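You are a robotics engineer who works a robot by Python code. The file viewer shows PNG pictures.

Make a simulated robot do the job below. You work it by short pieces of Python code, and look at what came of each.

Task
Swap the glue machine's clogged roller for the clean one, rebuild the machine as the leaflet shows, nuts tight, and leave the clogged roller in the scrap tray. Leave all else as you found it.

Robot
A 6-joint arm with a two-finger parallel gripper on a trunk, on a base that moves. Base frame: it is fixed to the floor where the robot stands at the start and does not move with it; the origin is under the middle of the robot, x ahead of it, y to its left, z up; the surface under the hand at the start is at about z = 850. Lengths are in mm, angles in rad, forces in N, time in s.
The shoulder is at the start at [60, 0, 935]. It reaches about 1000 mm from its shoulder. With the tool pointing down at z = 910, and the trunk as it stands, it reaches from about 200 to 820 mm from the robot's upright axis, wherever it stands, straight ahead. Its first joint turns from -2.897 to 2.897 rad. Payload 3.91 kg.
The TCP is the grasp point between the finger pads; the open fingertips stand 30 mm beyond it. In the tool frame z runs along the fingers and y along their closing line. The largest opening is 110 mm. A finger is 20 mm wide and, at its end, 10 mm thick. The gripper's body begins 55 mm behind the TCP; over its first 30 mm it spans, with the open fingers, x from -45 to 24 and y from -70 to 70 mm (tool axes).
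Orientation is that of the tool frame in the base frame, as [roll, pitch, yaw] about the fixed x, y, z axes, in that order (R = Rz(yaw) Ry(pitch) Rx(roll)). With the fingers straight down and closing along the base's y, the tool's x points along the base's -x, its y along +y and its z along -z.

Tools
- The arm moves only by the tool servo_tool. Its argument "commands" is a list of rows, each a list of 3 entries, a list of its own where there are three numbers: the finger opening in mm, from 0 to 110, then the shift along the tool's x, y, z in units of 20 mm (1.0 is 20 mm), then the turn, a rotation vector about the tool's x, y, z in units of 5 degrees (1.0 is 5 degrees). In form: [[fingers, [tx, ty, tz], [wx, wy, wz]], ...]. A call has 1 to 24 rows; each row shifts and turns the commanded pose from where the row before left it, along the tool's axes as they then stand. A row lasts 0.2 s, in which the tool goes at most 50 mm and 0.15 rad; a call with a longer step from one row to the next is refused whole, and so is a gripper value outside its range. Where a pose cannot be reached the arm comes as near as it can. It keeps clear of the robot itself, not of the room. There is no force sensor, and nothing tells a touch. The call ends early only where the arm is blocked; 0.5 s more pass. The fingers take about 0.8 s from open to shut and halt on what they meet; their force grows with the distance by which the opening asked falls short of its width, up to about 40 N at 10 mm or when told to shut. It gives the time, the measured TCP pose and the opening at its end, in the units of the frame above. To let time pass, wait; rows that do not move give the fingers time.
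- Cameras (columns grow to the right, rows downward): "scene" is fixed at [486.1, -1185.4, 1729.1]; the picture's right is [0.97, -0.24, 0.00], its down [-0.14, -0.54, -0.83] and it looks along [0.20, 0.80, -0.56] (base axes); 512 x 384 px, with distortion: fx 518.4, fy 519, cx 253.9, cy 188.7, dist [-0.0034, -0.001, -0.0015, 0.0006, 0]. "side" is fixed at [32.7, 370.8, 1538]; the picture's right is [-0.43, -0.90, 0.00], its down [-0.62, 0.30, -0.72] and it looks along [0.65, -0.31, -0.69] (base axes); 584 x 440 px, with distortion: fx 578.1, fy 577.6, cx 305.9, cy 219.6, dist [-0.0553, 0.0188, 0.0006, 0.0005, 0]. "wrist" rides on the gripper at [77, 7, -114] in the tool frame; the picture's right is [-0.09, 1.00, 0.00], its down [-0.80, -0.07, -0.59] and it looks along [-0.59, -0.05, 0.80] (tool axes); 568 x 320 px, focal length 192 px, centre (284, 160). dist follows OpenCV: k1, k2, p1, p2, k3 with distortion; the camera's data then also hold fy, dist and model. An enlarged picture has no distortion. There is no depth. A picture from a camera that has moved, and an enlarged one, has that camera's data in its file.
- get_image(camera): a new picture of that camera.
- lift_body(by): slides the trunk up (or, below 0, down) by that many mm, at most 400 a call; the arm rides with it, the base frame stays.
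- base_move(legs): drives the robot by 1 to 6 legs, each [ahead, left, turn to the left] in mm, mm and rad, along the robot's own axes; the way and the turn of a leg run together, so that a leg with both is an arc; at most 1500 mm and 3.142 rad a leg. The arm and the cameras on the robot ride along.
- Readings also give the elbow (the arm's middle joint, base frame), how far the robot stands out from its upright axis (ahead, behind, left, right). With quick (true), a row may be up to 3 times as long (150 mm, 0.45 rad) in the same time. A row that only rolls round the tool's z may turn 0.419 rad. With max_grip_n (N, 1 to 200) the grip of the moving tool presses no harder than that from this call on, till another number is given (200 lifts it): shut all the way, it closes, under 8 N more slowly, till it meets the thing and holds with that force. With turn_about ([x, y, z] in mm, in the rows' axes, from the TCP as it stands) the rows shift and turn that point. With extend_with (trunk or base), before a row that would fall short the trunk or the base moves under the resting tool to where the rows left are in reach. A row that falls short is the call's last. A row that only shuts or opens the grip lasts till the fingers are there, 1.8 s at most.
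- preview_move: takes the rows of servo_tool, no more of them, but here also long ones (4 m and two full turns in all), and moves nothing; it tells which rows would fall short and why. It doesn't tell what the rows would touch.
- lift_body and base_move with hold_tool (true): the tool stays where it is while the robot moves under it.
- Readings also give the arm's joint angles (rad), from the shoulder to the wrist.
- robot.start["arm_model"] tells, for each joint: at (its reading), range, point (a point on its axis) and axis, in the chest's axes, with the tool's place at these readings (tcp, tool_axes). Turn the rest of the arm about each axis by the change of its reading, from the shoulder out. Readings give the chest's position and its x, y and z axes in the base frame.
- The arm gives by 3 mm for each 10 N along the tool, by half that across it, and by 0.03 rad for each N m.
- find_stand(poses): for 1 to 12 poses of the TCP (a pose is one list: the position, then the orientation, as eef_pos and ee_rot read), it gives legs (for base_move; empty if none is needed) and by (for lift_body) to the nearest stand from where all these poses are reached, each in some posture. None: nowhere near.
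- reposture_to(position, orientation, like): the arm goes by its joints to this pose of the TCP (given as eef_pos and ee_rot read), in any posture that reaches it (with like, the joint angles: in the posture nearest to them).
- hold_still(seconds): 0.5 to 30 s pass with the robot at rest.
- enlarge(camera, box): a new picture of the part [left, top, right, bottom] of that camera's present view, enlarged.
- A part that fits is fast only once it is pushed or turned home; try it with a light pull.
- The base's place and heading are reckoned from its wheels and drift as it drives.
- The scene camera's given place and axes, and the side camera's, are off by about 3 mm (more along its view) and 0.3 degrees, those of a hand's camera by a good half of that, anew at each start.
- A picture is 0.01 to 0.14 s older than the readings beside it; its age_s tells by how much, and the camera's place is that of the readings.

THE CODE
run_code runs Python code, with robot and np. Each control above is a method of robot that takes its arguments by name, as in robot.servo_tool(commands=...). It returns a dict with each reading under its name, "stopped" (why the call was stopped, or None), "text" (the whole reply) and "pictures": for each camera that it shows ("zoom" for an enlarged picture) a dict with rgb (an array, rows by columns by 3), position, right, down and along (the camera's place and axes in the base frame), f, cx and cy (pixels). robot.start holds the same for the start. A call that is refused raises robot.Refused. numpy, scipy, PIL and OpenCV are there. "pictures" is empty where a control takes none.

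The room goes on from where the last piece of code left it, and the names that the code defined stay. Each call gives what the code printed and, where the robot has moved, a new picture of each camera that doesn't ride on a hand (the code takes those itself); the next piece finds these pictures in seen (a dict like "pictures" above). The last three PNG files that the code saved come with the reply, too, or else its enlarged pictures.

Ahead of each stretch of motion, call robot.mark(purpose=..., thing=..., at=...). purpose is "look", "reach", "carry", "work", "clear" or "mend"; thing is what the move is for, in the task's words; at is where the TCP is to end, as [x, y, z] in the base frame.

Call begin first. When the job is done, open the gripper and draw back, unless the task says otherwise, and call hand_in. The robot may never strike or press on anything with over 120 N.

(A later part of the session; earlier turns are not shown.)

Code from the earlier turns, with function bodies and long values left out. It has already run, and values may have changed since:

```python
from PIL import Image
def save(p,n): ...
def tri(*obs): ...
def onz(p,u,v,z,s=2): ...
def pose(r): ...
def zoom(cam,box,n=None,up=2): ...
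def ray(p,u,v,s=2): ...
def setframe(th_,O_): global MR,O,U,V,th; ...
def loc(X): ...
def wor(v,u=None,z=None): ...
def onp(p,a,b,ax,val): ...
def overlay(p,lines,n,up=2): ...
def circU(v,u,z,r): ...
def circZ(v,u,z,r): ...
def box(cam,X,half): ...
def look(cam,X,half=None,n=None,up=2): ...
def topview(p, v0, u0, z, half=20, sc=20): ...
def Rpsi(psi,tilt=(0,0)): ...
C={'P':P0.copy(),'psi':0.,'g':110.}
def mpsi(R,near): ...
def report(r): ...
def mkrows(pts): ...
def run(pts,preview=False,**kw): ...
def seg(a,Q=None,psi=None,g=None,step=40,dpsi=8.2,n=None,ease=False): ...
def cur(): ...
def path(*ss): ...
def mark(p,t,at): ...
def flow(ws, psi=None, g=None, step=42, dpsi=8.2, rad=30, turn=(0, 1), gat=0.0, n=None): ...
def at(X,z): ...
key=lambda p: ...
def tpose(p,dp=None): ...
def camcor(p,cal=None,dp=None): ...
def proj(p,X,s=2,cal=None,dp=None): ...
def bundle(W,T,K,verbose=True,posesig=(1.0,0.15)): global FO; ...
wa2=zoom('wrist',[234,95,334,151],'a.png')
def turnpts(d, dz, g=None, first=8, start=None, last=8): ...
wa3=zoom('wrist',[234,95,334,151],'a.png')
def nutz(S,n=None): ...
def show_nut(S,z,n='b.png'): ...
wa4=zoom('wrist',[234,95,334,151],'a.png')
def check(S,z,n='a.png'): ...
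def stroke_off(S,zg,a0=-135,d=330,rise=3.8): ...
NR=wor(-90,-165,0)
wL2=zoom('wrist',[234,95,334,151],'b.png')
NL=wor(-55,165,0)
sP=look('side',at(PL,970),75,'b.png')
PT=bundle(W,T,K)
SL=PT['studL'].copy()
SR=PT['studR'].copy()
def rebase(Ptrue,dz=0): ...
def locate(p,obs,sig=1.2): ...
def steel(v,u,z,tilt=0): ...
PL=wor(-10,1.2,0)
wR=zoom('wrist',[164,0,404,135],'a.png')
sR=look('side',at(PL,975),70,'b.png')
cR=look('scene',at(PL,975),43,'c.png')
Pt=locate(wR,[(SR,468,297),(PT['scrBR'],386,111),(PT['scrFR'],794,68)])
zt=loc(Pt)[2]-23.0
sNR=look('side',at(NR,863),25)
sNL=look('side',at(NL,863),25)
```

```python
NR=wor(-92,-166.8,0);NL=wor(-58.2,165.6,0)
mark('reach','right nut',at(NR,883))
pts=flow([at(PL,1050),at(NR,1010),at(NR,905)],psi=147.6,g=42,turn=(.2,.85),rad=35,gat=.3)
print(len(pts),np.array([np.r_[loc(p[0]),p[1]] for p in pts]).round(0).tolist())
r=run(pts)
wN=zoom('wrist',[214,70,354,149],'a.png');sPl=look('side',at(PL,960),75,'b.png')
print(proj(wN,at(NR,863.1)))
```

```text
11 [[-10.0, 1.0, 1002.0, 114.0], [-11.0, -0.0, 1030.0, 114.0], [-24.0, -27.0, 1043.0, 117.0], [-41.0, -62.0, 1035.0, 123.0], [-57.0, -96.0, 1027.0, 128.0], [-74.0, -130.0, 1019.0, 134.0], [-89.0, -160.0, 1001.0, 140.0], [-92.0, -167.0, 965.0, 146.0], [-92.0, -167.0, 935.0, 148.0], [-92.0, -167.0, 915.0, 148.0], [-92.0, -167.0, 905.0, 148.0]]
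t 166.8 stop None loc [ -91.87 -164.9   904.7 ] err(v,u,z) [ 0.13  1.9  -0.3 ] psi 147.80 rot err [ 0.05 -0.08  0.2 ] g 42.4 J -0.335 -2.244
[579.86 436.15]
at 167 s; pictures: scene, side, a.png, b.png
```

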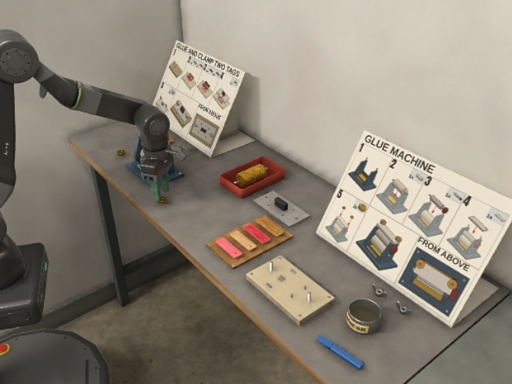

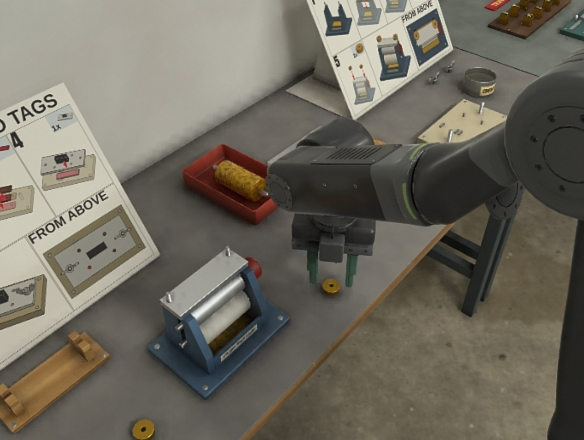

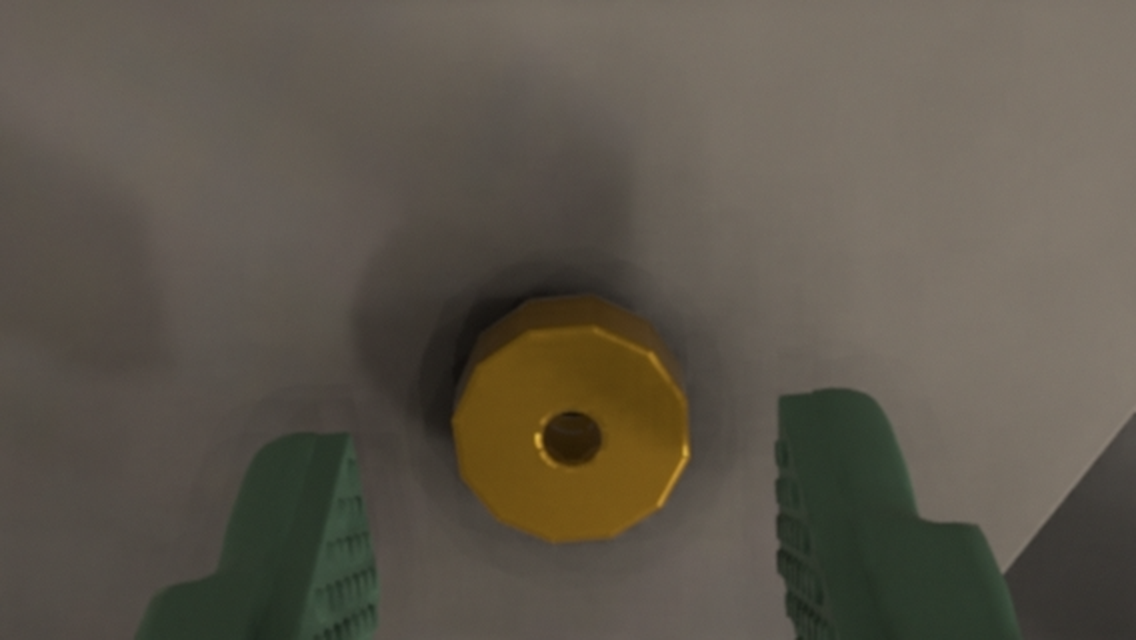

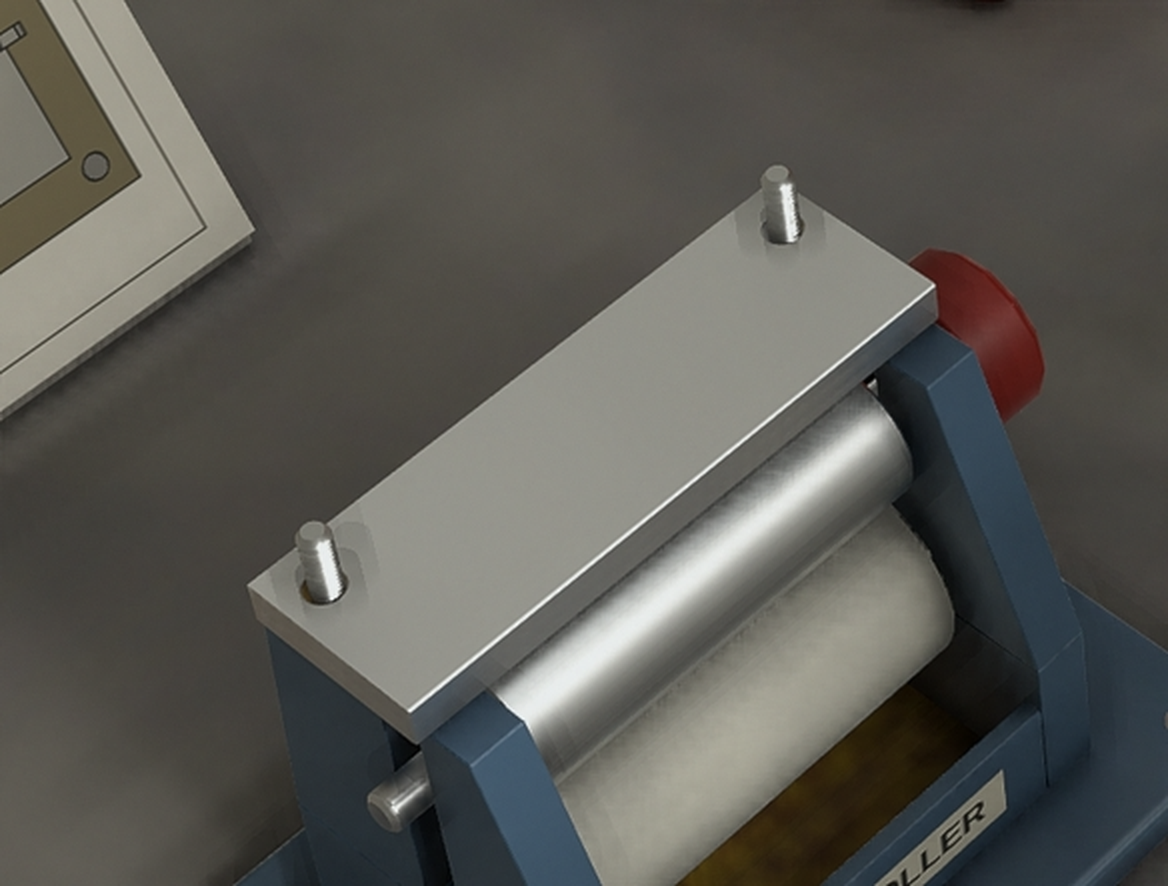

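```python
X=onz(wN,571,438,863.1);d=X-wN['P'];print('nut from tcp',d@MR,d@wN['R'])
C['P']=np.array([NR[0]-d[0],NR[1]-d[1],904.9])
mark('reach','right nut',at(NR,883))
pts=path(dict(Q=at(NR,882.6),n=3,ease=True));pts+=seg(pts[-1],g=0)
r=run(pts)
wN2=zoom('wrist',[234,100,334,156],'a.png')
```

```text
nut from tcp [  0.63  -1.23 -41.6 ] [ 1.38  0.22 41.6 ]
t 169.0 stop None loc [ -91.38 -168.42  881.9 ] err(v,u,z) [ 0.62 -1.62 -0.7 ] psi 147.80 rot err [-0.    0.11  0.2 ] g 25.9 J -0.333 -2.244
at 169 s; pictures: scene, side, a.png
```

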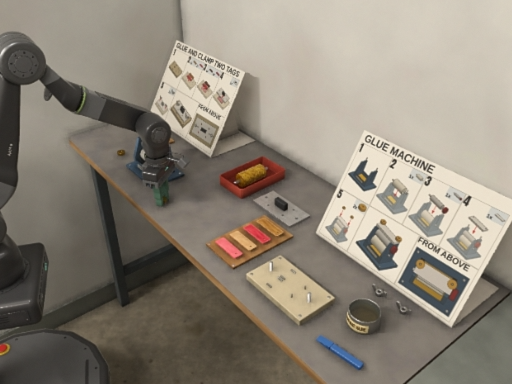

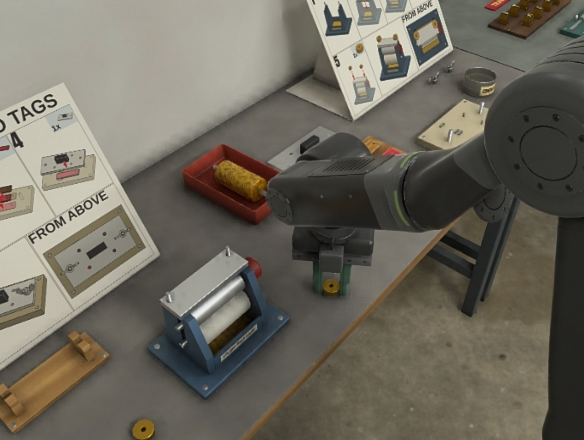

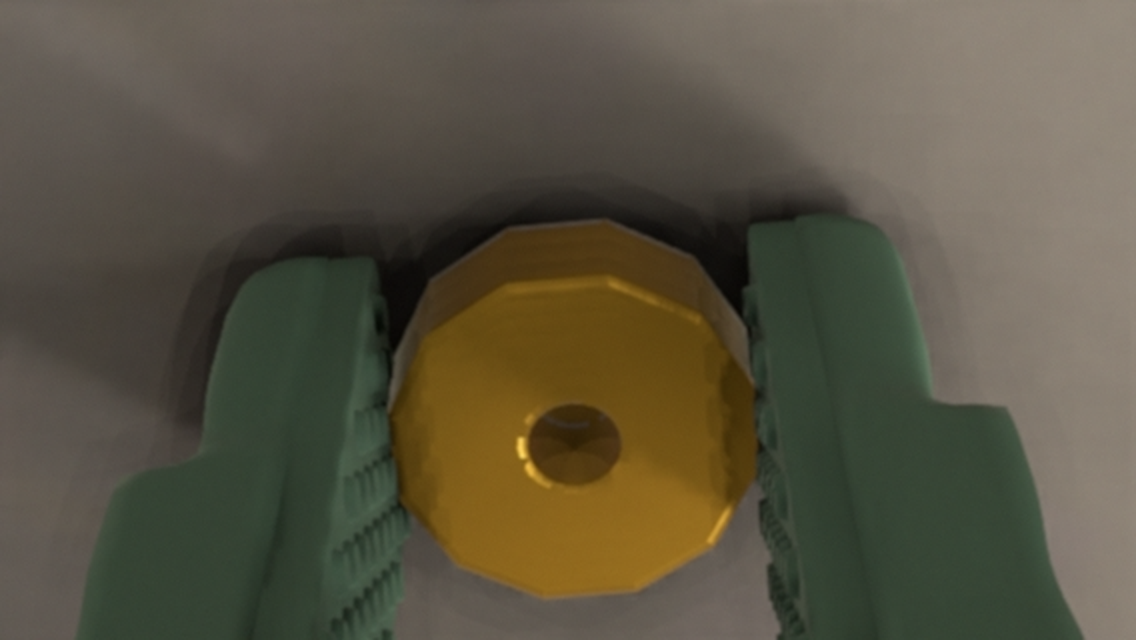

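```python
def intool(p,a,b,z):
    c,d=ray(p,a,b);P,R=tpose(p);c=(c-P)@R;d=d@R;return c+d*(z-c[2])/d[2]
for z in(18.5,19.3,20): print(z,intool(wN2,574,444,z),np.linalg.norm(intool(wN2,557,598,z)/2+intool(wN2,640,591,z)/2-intool(wN2,506,283,z)/2-intool(wN2,610,276,z)/2))
print('first grip',intool(wa2,570,461,21.2),'L',intool(wL2,574,507,18.5))
sN2=look('side',at(NR,863),25);print(loc(tri((wN2,574,444),(sN2,*proj(sN2,at(NR,863.1))))[0]))
overlay(sN2,[circZ(-92,-166.8,863.1,3.5),circZ(-92,-166.8,863.1,13.45)]+[[tpose(wN2)[0]+tpose(wN2)[1]@np.array([x,s*13.9,zz]) for x,zz in[(-9.6,0),(-9.6,30),(9.6,30),(9.6,0)]] for s in(1,-1)],'b.png')
```

```text
18.5 [-0.56  0.12 18.5 ] 25.901749350464407
19.3 [-1.03  0.08 19.3 ] 26.05490381764477
20 [-1.43  0.04 20.  ] 26.1889139764276
first grip [ 1.17 -0.01 21.2 ] L [-1.07  0.07 18.5 ]
[ -91.89 -167.38  862.44]
at 169 s; pictures: b.png
```

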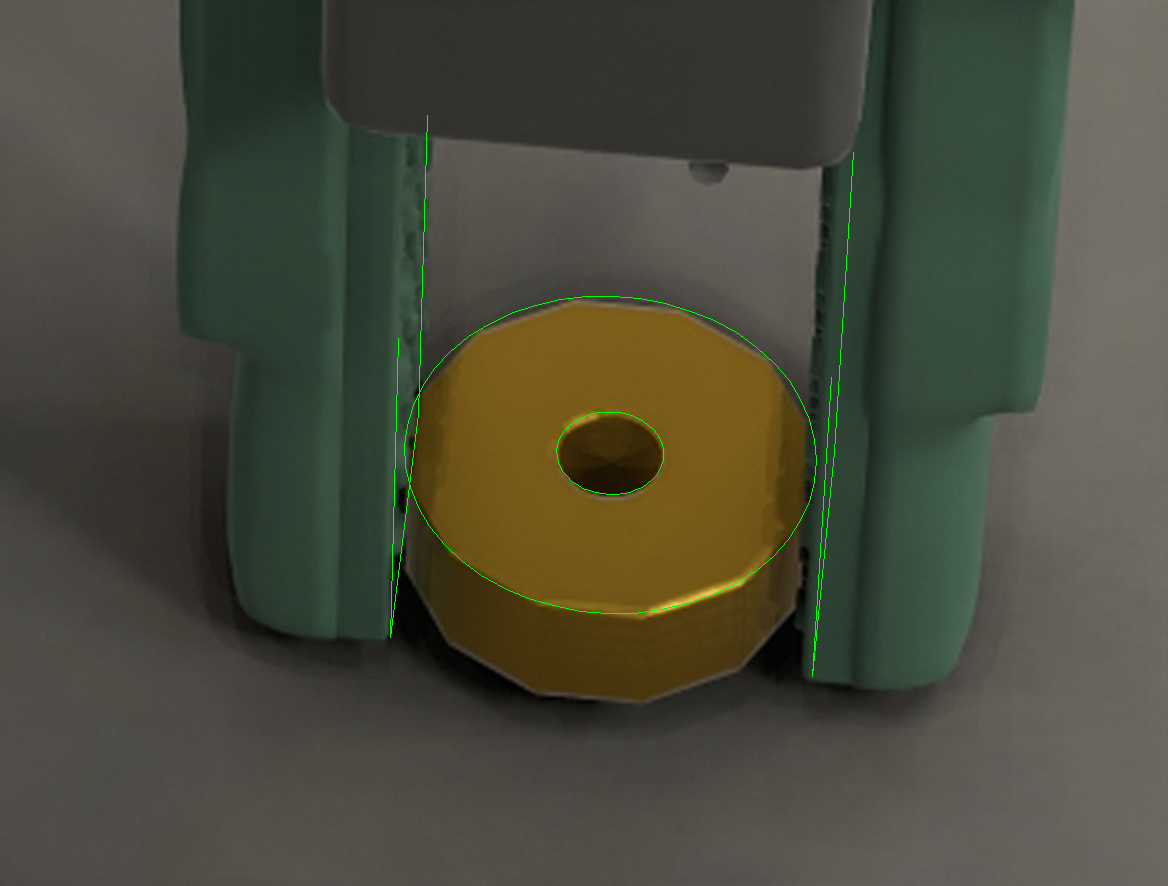

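```python
NT=np.array([-0.9,0.1,19.2])
def overstud(S,psi,NT,z):
    d=Rpsi(psi)@NT;return np.array([S[0]-d[0],S[1]-d[1],z])
C['P']=wor(-91.6,-167.6,882.3)
G=overstud(SR,201,NT,1014)
mark('carry','right nut',at(G,1001))
up=path(dict(Q=at(C['P'],889),n=1))
sv=cur();C['P']=up[-1][0]
pts=flow([at(C['P'],1045),at(G,1042),at(G,1019)],psi=201,turn=(.05,.9),rad=50)
C['P']=sv[0];pts=up+pts;pts+=seg(pts[-1],Q=G,n=1)
print(len(pts),np.array([np.r_[loc(p[0]),p[1]] for p in pts]).round(0).tolist())
r=run(pts)
wK=zoom('wrist',[134,20,434,190],'a.png');sK=look('side',at(SR,985),35,'b.png');cK=look('scene',at(SR,985),30,'c.png')
print([proj(wK,PT[k]).round(1) for k in('studL','studR','scrBL','scrBR')])
```

```text
12 [[-92.0, -168.0, 889.0, 148.0], [-92.0, -168.0, 905.0, 148.0], [-92.0, -168.0, 935.0, 154.0], [-92.0, -168.0, 973.0, 162.0], [-90.0, -166.0, 1012.0, 170.0], [-76.0, -148.0, 1040.0, 178.0], [-52.0, -118.0, 1044.0, 186.0], [-28.0, -88.0, 1043.0, 194.0], [-8.0, -63.0, 1042.0, 201.0], [1.0, -52.0, 1030.0, 201.0], [1.0, -52.0, 1019.0, 201.0], [1.0, -52.0, 1014.0, 201.0]]
t 171.9 stop None loc [   2.39  -51.33 1014.4 ] err(v,u,z) [1.48 0.78 0.4 ] psi 201.20 rot err [-0.09  0.01  0.2 ] g 25.9 J -0.555 -2.957
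[array([159.8, 468.9]), array([573.7, 413.5]), array([214.2, 240.9]), array([622.4, 175.4])]
at 172 s; pictures: scene, side, a.png, b.png, c.png
```

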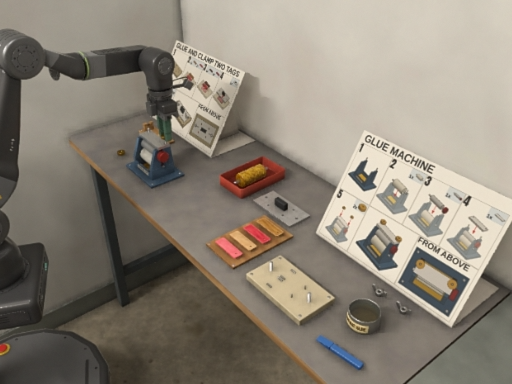

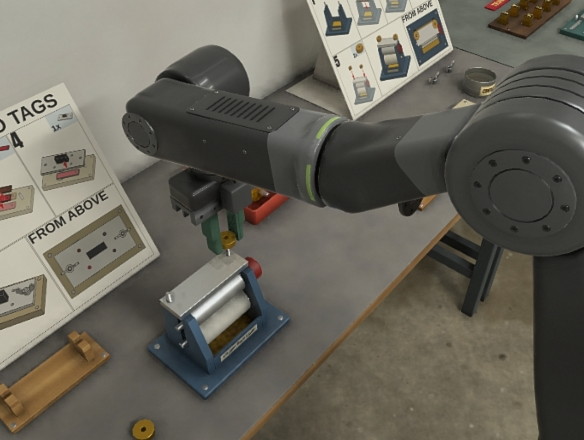

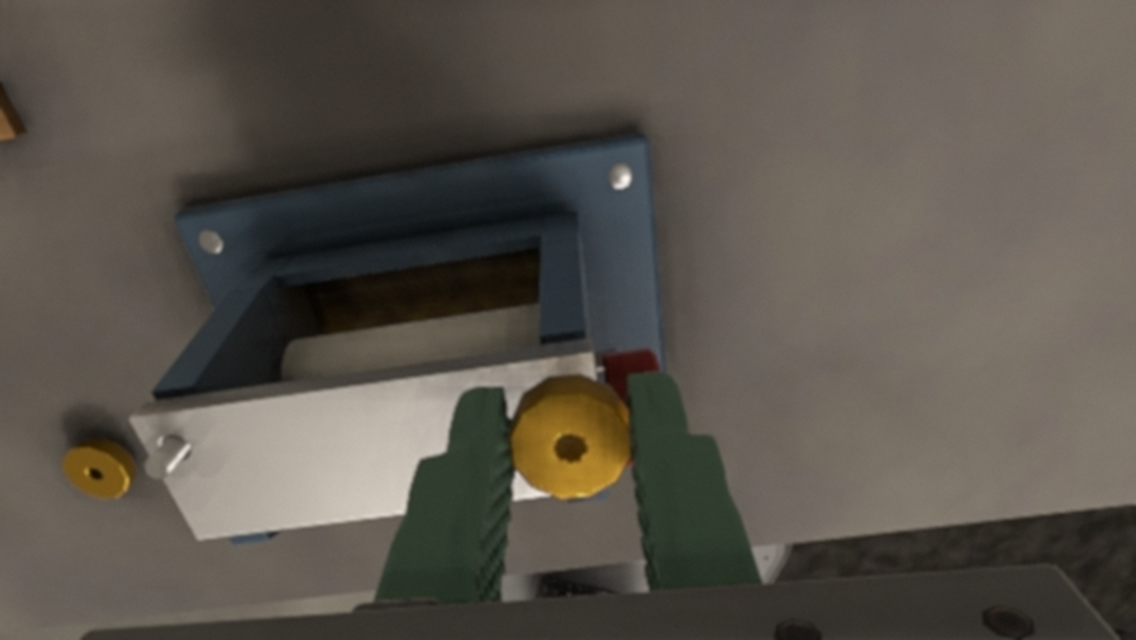

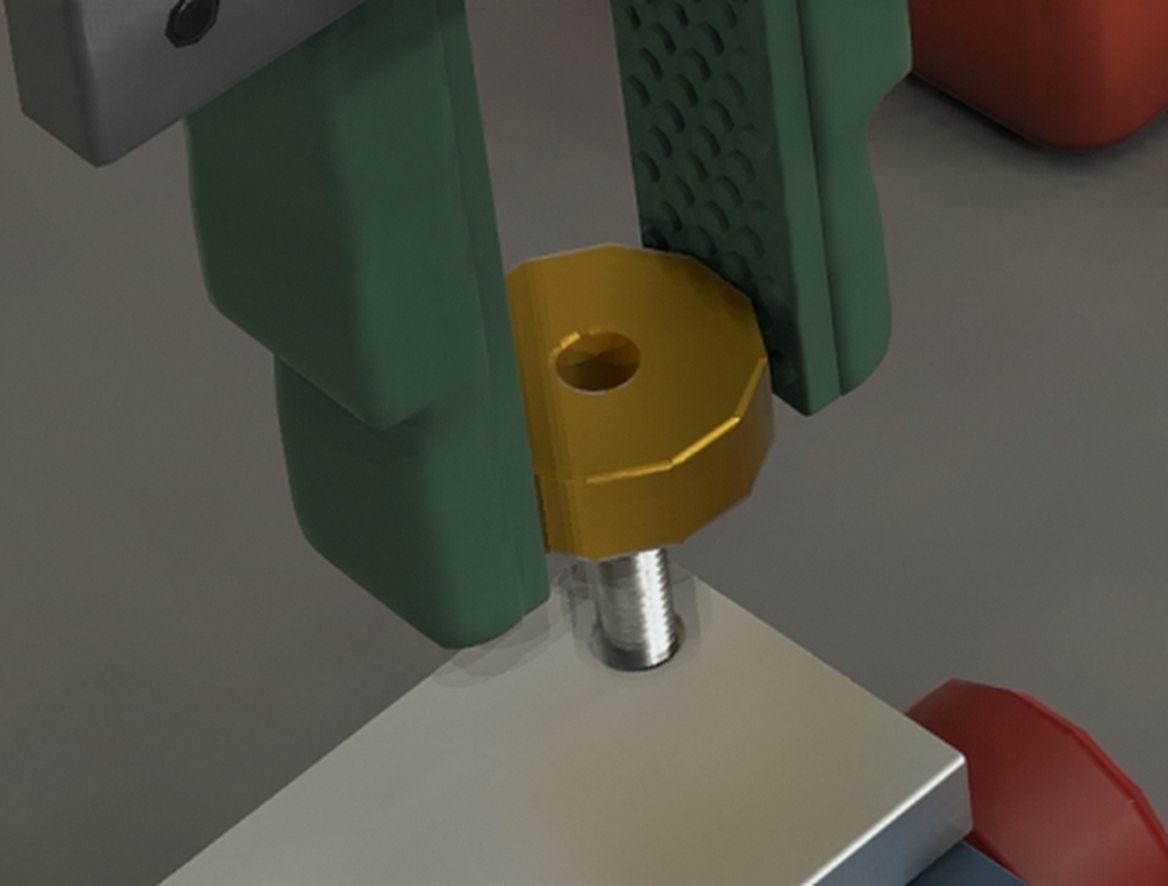

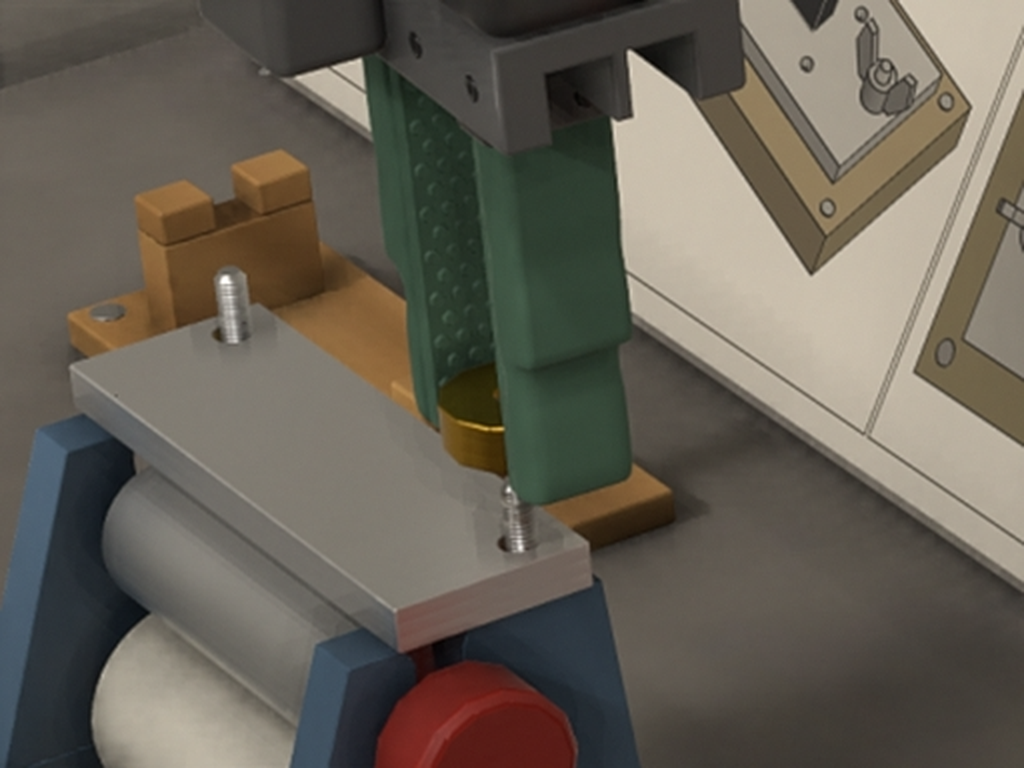

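```python
wK2=zoom('wrist',[234,100,334,156],'a.png')
Pt=locate(wK,[(SL,156,467),(PT['scrBL'],211,242),(PT['scrBR'],620,176)])
X,e=tri((wK,570,448),(sK,597,361));print('nut top',loc(X),e,'in tool',(X-Pt)@tpose(wK)[1])
print('by grip',loc(Pt+tpose(wK)[1]@NT),'stud',loc(SR))
```

```text
true tool [   2.09  -52.16 1014.58] psi 201.23 corr [-0.29 -0.83  0.18] [-0.05 -0.09  0.03] res 0.9
nut top [  0.71 -52.1  994.71] [0.09 0.09] in tool [-1.42 -0.03 19.87]
by grip [  1.22 -52.26 995.38] stud [ -0.   -52.16 976.96]
at 172 s; pictures: a.png
```

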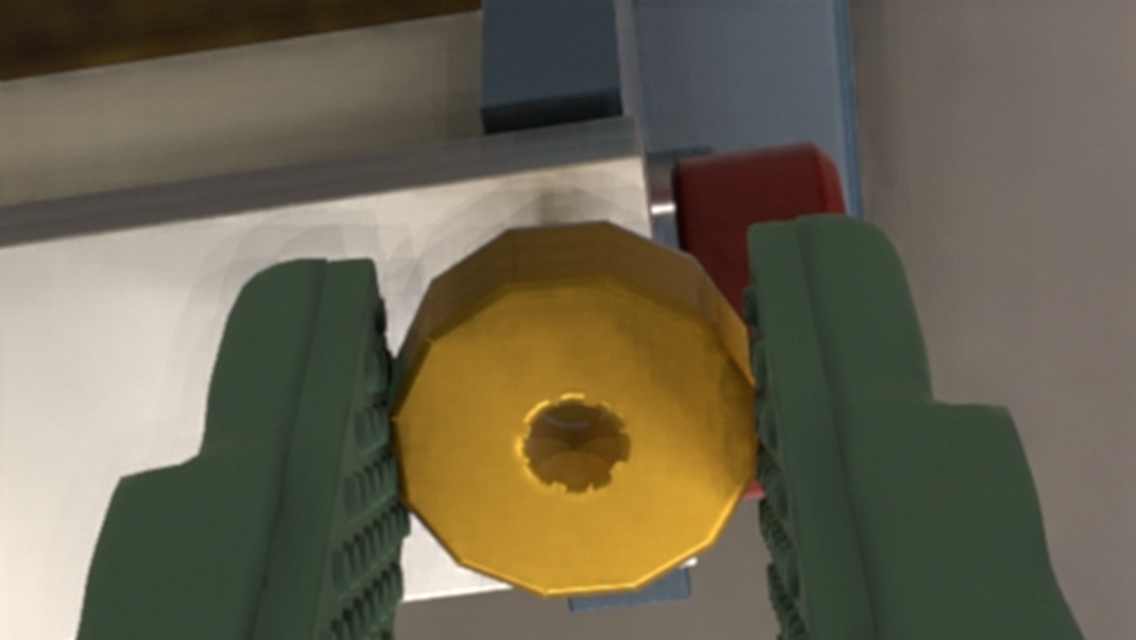

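```python
C['P']=C['P']+1.0*V
r=run(path(dict(Q=at(G,1011.5),n=1),dict(Q=at(G,998.8),n=4)))
check(SR,981.0);
```

```text
t 173.2 stop None loc [ -0.03 -52.54 999.2 ] err(v,u,z) [-0.93 -0.42  0.4 ] psi 201.14 rot err [-0.09 -0.05  0.14] g 25.9 J -0.557 -2.953
at 173 s; pictures: scene, side, a.png
```

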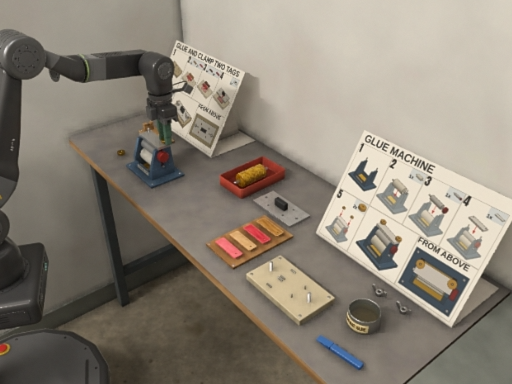

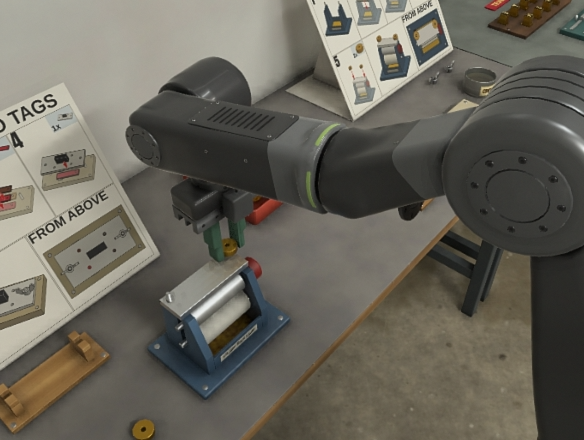

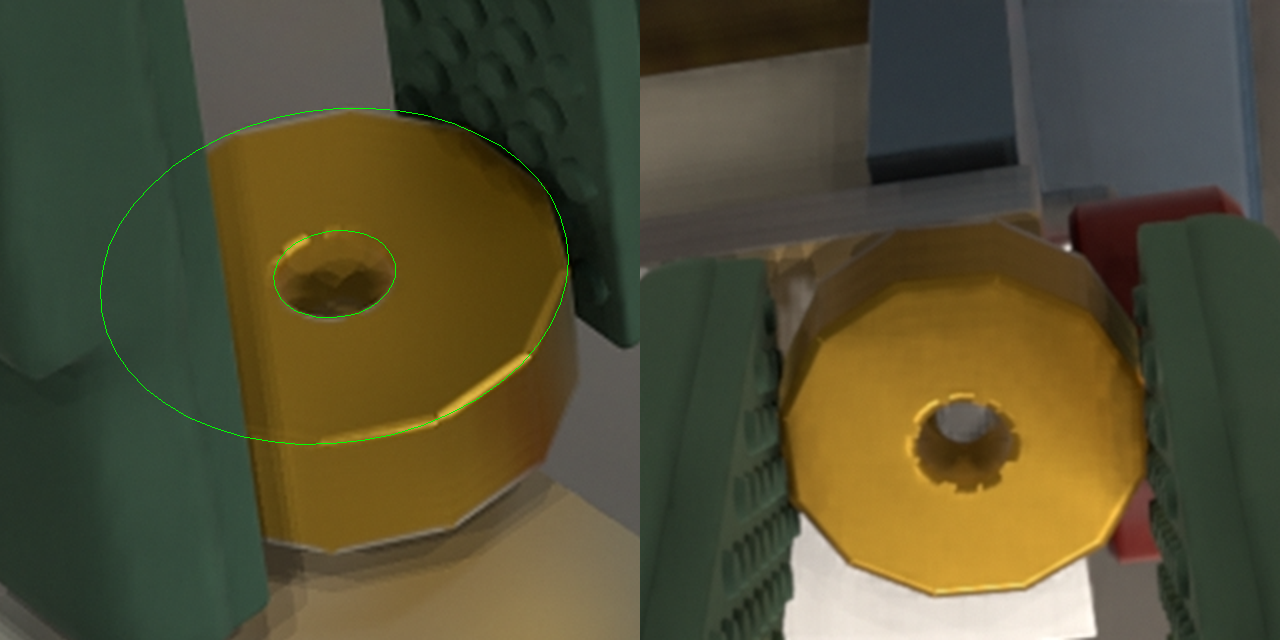

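```python
mark('work','screw on right nut',at(SR,998))
pts=seg(cur(),Q=at(G-0.4*V,998.0),psi=C['psi']-5)
pts+=turnpts(-331,-0.9,start=pts[-1],first=14)
r=run(pts)
check(SR,979.9);
```

```text
t 177.0 stop None loc [  -0.49  -50.9  1000.9 ] err(v,u,z) [-1.    1.21  3.8 ] psi -134.34 rot err [ 0.09 -0.15  0.66] g 25.9 J -0.555 2.902
at 177 s; pictures: scene, side, a.png
```

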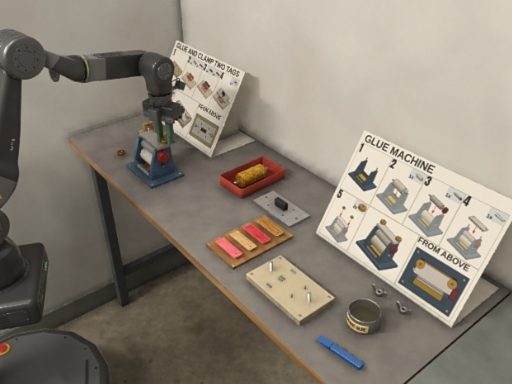

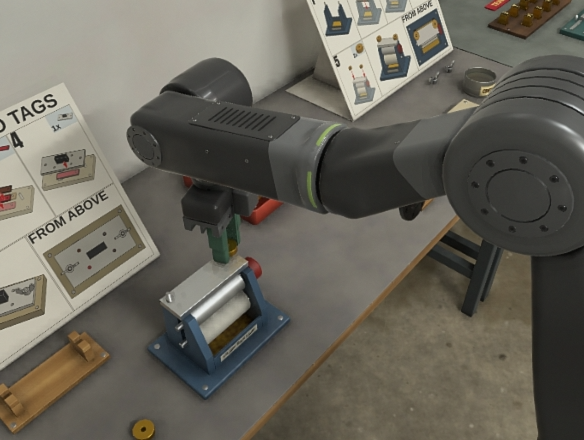

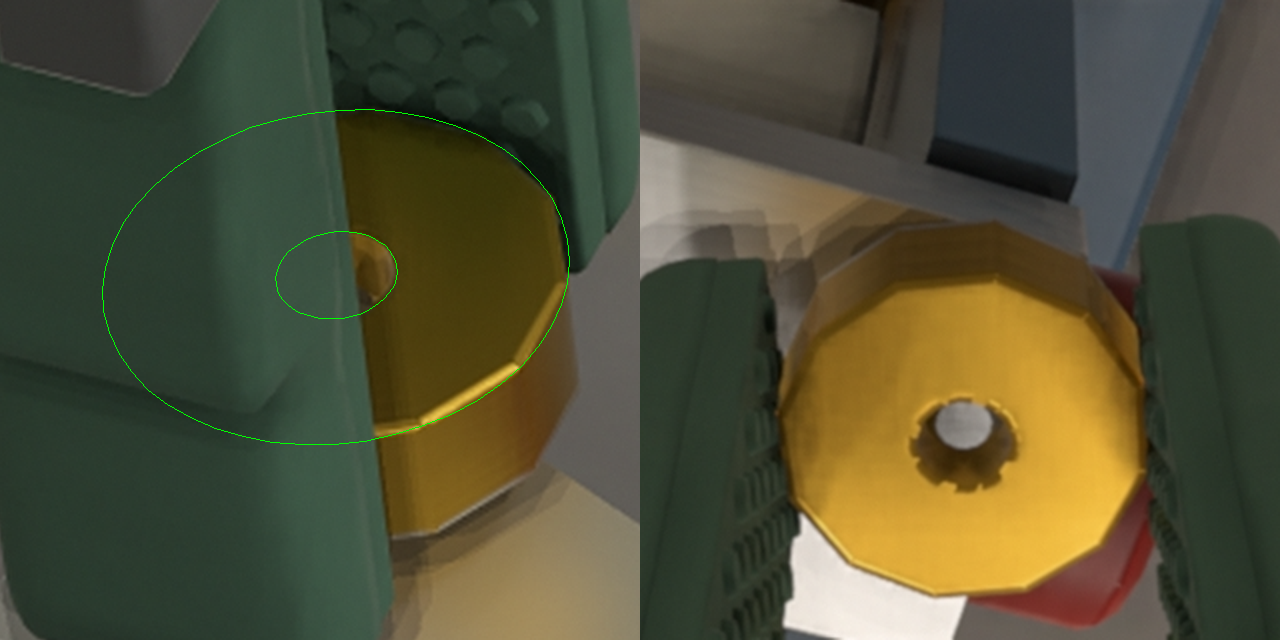

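```python
def stroke_on(S,zg,a0,d,drop=.92):
    pts=seg(cur(),Q=at(C['P'],zg))
    pts+=seg(pts[-1],g=36)
    pts+=turnpts(a0-C['psi'],0,start=pts[-1])
    pts+=seg(pts[-1],g=0)
    r0=run(pts)
    return run(turnpts(-d,-drop)) if d else r0
mark('work','screw on right nut',at(SR,997))
ims=[]
for i in range(3):
    r=stroke_on(SR,999.2-.92*i,195,330)
    check(SR,979.9-.92*(i+1),'abc'[i]+'.png')
    if abs(mpsi(pose(r)[1],C['psi'])-C['psi'])>1.5: break
```

```text
t 181.8 stop None loc [  0.78 -51.48 997.6 ] err(v,u,z) [ 0.28  0.63 -1.6 ] psi 195.18 rot err [-0.22  0.27  0.18] g 25.0 J -0.557 -2.85
t 185.4 stop None loc [  0.66 -50.55 997.2 ] err(v,u,z) [ 0.15  1.57 -1.08] psi -134.68 rot err [0.03 0.01 0.32] g 23.9 J -0.555 2.908
t 190.5 stop None loc [ -0.48 -51.35 996.4 ] err(v,u,z) [-0.98  0.77 -1.88] psi 195.36 rot err [ 0.   -0.12  0.36] g 25.2 J -0.557 -2.852
t 194.1 stop None loc [ -0.5  -51.89 995.9 ] err(v,u,z) [-1.    0.23 -1.46] psi -134.97 rot err [-0.11  0.2   0.03] g 25.1 J -0.557 2.915
t 199.2 stop None loc [ -0.91 -52.8  994.6 ] err(v,u,z) [-1.42 -0.68 -2.76] psi 195.30 rot err [0.21 0.02 0.3 ] g 25.7 J -0.555 -2.854
t 202.8 stop None loc [  0.77 -51.04 995.5 ] err(v,u,z) [ 0.26  1.08 -0.94] psi -134.85 rot err [ 0.23 -0.03  0.15] g 25.6 J -0.555 2.906
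at 203 s; pictures: scene, side, a.png, b.png, c.png
```

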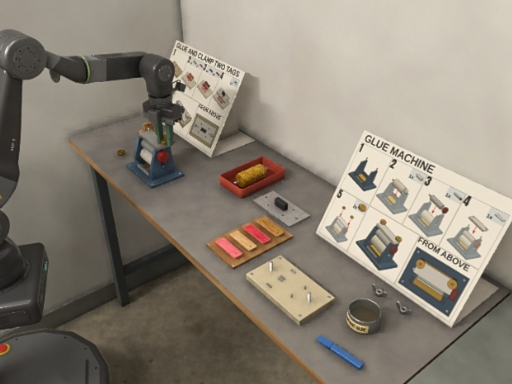

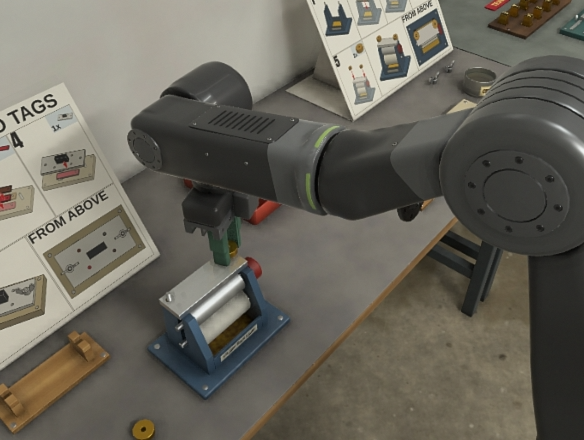

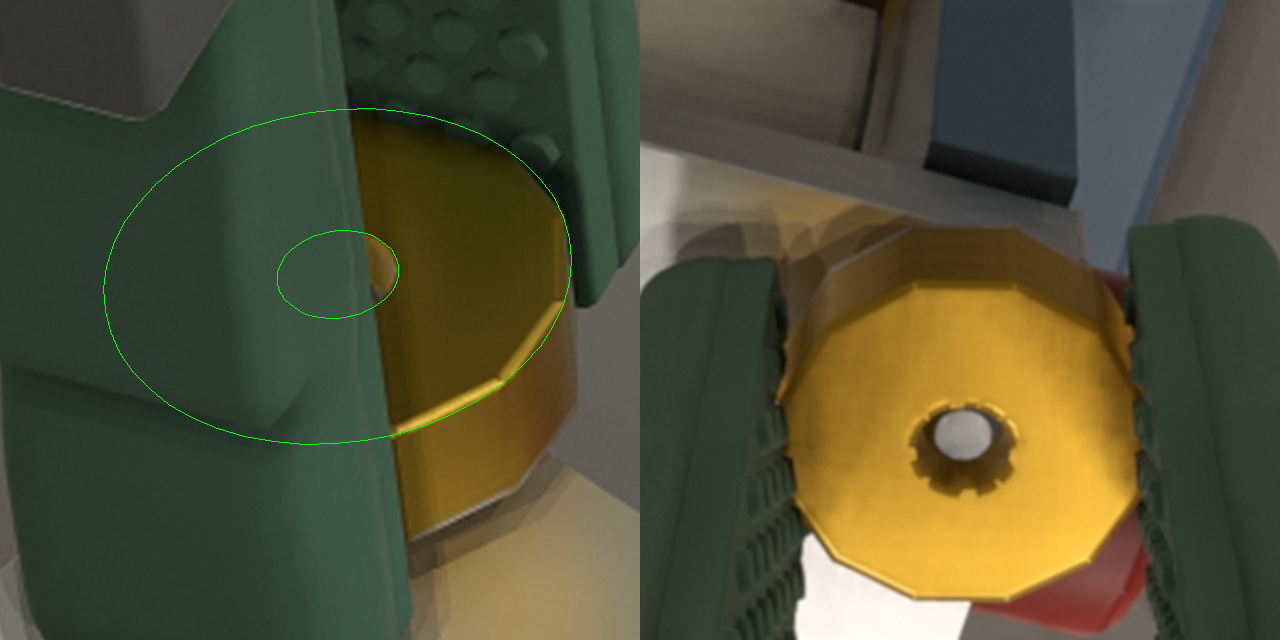

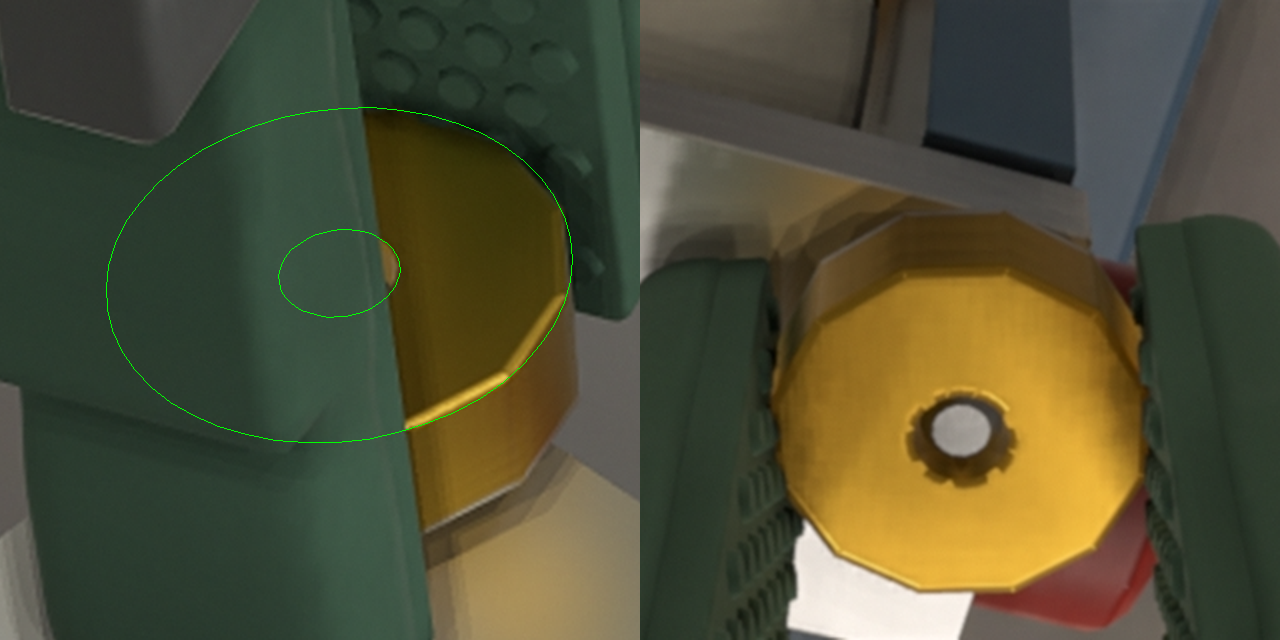

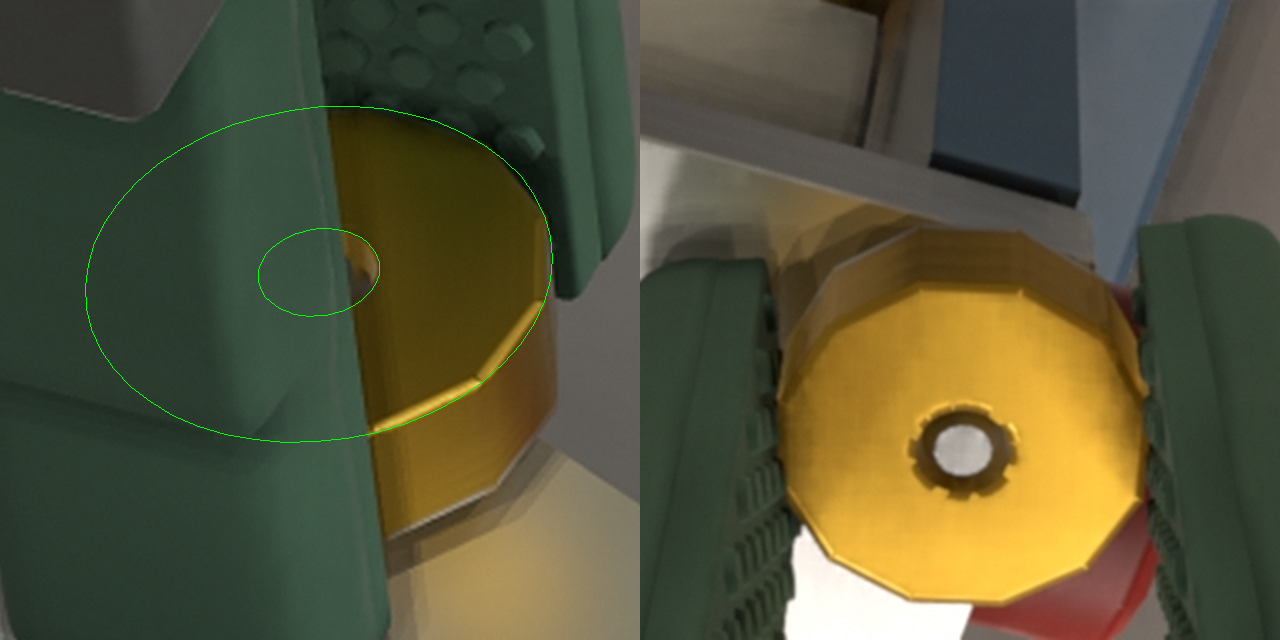

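```python
from scipy import ndimage as ndi
from scipy.optimize import minimize
def nutfit(w,ztop):
    # 12-gon on the nut's top face in the hand camera; gives the flats' angle relative to the hand (deg, anticlockwise from above)
    g=w['rgb'].astype(float);g=ndi.gaussian_filter(g,(0.8,0.8,0))
    G=np.sqrt((ndi.sobel(g,0)**2+ndi.sobel(g,1)**2).sum(2));G=np.sqrt(G)
    P,R=tpose(w);zt=P[2]-ztop
    b=np.radians(np.r_[np.linspace(-55,55,70),np.linspace(125,235,70)])
    def sc(x):
        rr=x[3]/np.cos((b+np.radians(x[2])+np.pi/12)%(np.pi/6)-np.pi/12)
        X=P+np.c_[x[0]+rr*np.cos(b),x[1]+rr*np.sin(b),np.full_like(b,zt)]@R.T
        q=proj(w,X,1)-.5
        return -ndi.map_coordinates(G,[q[:,1],q[:,0]],order=1).mean()
    c=[(sc([x,y,a,12.95]),x,y,a) for x in np.arange(-2.5,2.6,.2) for y in(-.3,0,.3) for a in np.arange(-15,15,2.)]
    _,x,y,a=min(c);s=minimize(sc,[x,y,a,12.95],method='Nelder-Mead',options=dict(initial_simplex=np.array([x,y,a,12.95])+np.vstack([np.zeros(4),np.diag([.1,.1,1,.1])])))
    return s.x
for nm,w_,z in(('wa2',wa2,976.9),('wa3',wa3,977.8),('wa4',wa4,978.7),('wL2',wL2,976.9),('wN2',wN2,863.1),('now',zoom('wrist',[234,100,334,156]),977.1)): print(nm,nutfit(w_,z))
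def state(S):
    w=zoom('wrist',[234,100,334,156]);f=nutfit(w,976.9);ps=mpsi(w['R'],C['psi'])
    print('   aim %.1f hand %.2f nut rel %.1f  nut flats at %.1f mod 30; g %.1f'%(C['psi'],ps,f[2],(ps+f[2])%30,w['g']),f);return f[2]
mark('work','tighten right nut',at(SR,996.5))
r=stroke_on(SR,997.3,188,0);state(SR)
r=run(turnpts(-75,-.2));state(SR)
check(SR,976.9);
```

```text
wa2 [ 0.71 -0.18 -0.14 12.73]
wa3 [ 1.22  0.07 -6.35 13.  ]
wa4 [ 0.32  0.11 -7.46 12.78]
wL2 [-1.57 -0.02  0.56 12.8 ]
wN2 [-0.85  0.05 -0.04 12.98]
now [-1.46 -0.19 -7.73 12.76]
t 207.6 stop None loc [ -0.92 -52.57 995.3 ] err(v,u,z) [-1.43 -0.46 -2.  ] psi 188.37 rot err [-0.1  -0.03  0.37] g 24.6 J -0.557 -2.73
   aim 188.0 hand 188.37 nut rel -1.9  nut flats at 6.5 mod 30; g 24.6 [-0.7   0.14 -1.89 12.87]
t 209.0 stop None loc [  0.09 -50.84 994.3 ] err(v,u,z) [-0.42  1.28 -2.8 ] psi 113.37 rot err [0.   0.15 0.37] g 23.9 J -0.557 -1.422
   aim 113.0 hand 113.37 nut rel -5.6  nut flats at 17.8 mod 30; g 23.9 [ 0.66  0.13 -5.6  13.02]
at 209 s; pictures: scene, side, a.png
```

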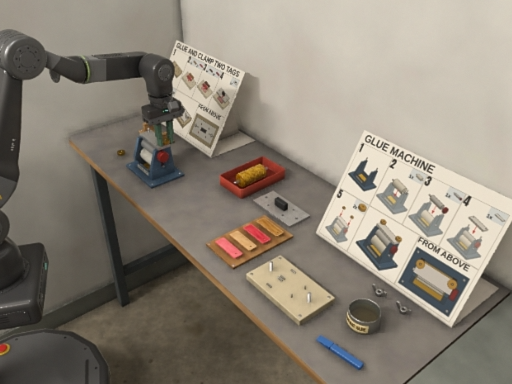

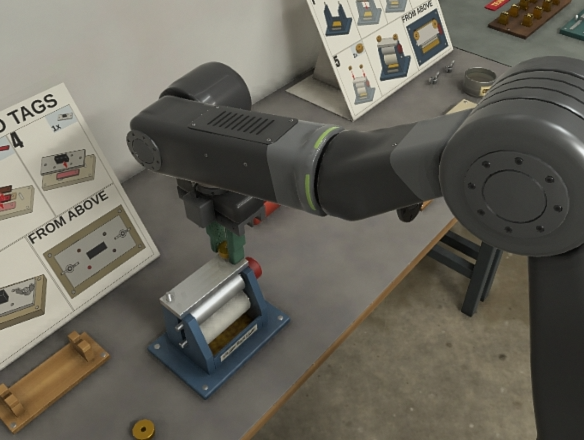

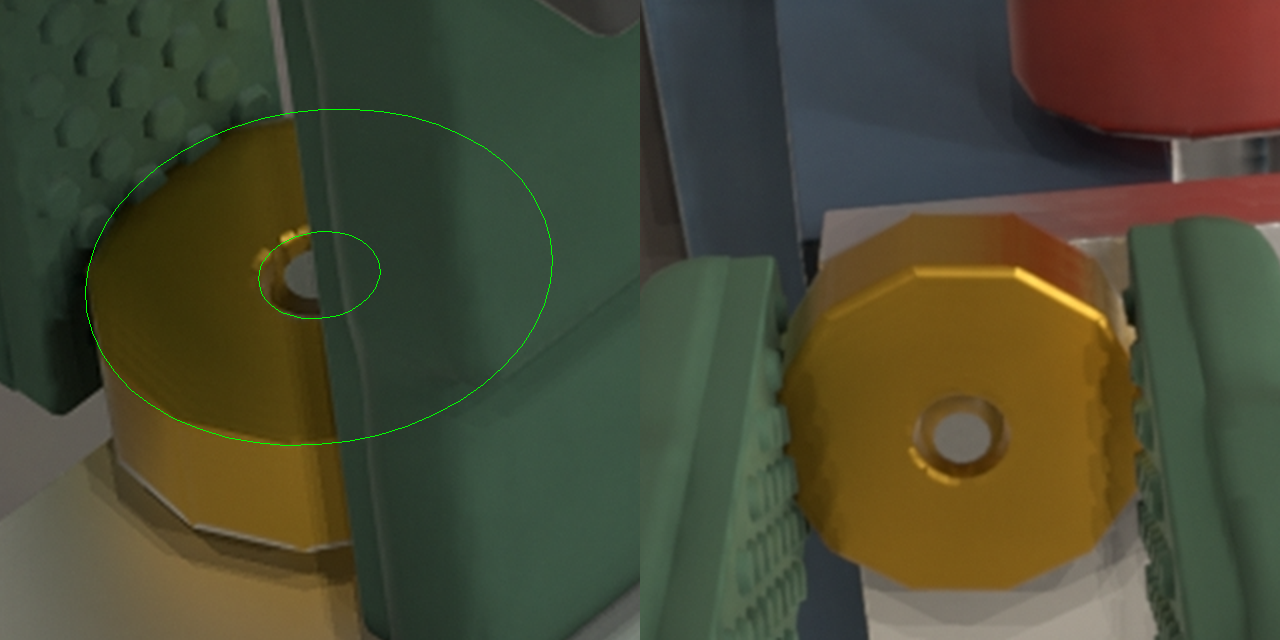

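```python
def tighten(S,n,step=13):
    prev=state(S)
    for i in range(n):
        r=run(seg(cur(),psi=C['psi']-step,n=2))
        a=state(S);lag=(a-prev+10)%30-10;prev=a
        give=mpsi(pose(r)[1],C['psi'])-C['psi']
        print('   lag %.1f give %.2f'%(lag,give))
        if lag>5 or give>1.2: break
tighten(SR,4)
check(SR,976.9);
```

```text
aim 113.0 hand 113.37 nut rel -5.5  nut flats at 17.8 mod 30; g 23.9 [ 0.66  0.15 -5.53 13.02]
t 209.7 stop None loc [  0.31 -50.83 994.3 ] err(v,u,z) [-0.19  1.29 -2.8 ] psi 100.53 rot err [0.08 0.31 0.53] g 23.9 J -0.557 -1.199
   aim 100.0 hand 100.53 nut rel -5.4  nut flats at 5.1 mod 30; g 23.9 [ 0.64  0.1  -5.45 13.05]
   lag 0.1 give 0.53
t 210.4 stop None loc [  0.4  -50.87 994.3 ] err(v,u,z) [-0.1   1.25 -2.8 ] psi 87.30 rot err [-0.09  0.08  0.3 ] g 23.9 J -0.557 -0.965
   aim 87.0 hand 87.30 nut rel -5.7  nut flats at 21.6 mod 30; g 23.9 [ 0.66  0.1  -5.69 13.07]
   lag -0.2 give 0.30
t 211.1 stop None loc [  0.45 -51.   994.3 ] err(v,u,z) [-0.05  1.11 -2.8 ] psi 74.29 rot err [0.13 0.16 0.29] g 23.9 J -0.555 -0.744
   aim 74.0 hand 74.29 nut rel -5.2  nut flats at 9.1 mod 30; g 23.9 [ 0.43 -0.17 -5.18 12.85]
   lag 0.5 give 0.29
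t 211.8 stop None loc [  0.5  -51.14 994.4 ] err(v,u,z) [-0.    0.98 -2.7 ] psi 61.46 rot err [0.07 0.05 0.46] g 23.9 J -0.557 -0.517
   aim 61.0 hand 61.46 nut rel -6.0  nut flats at 25.4 mod 30; g 23.9 [ 0.4  -0.18 -6.03 12.91]
   lag -0.9 give 0.46
at 212 s; pictures: scene, side, a.png
```

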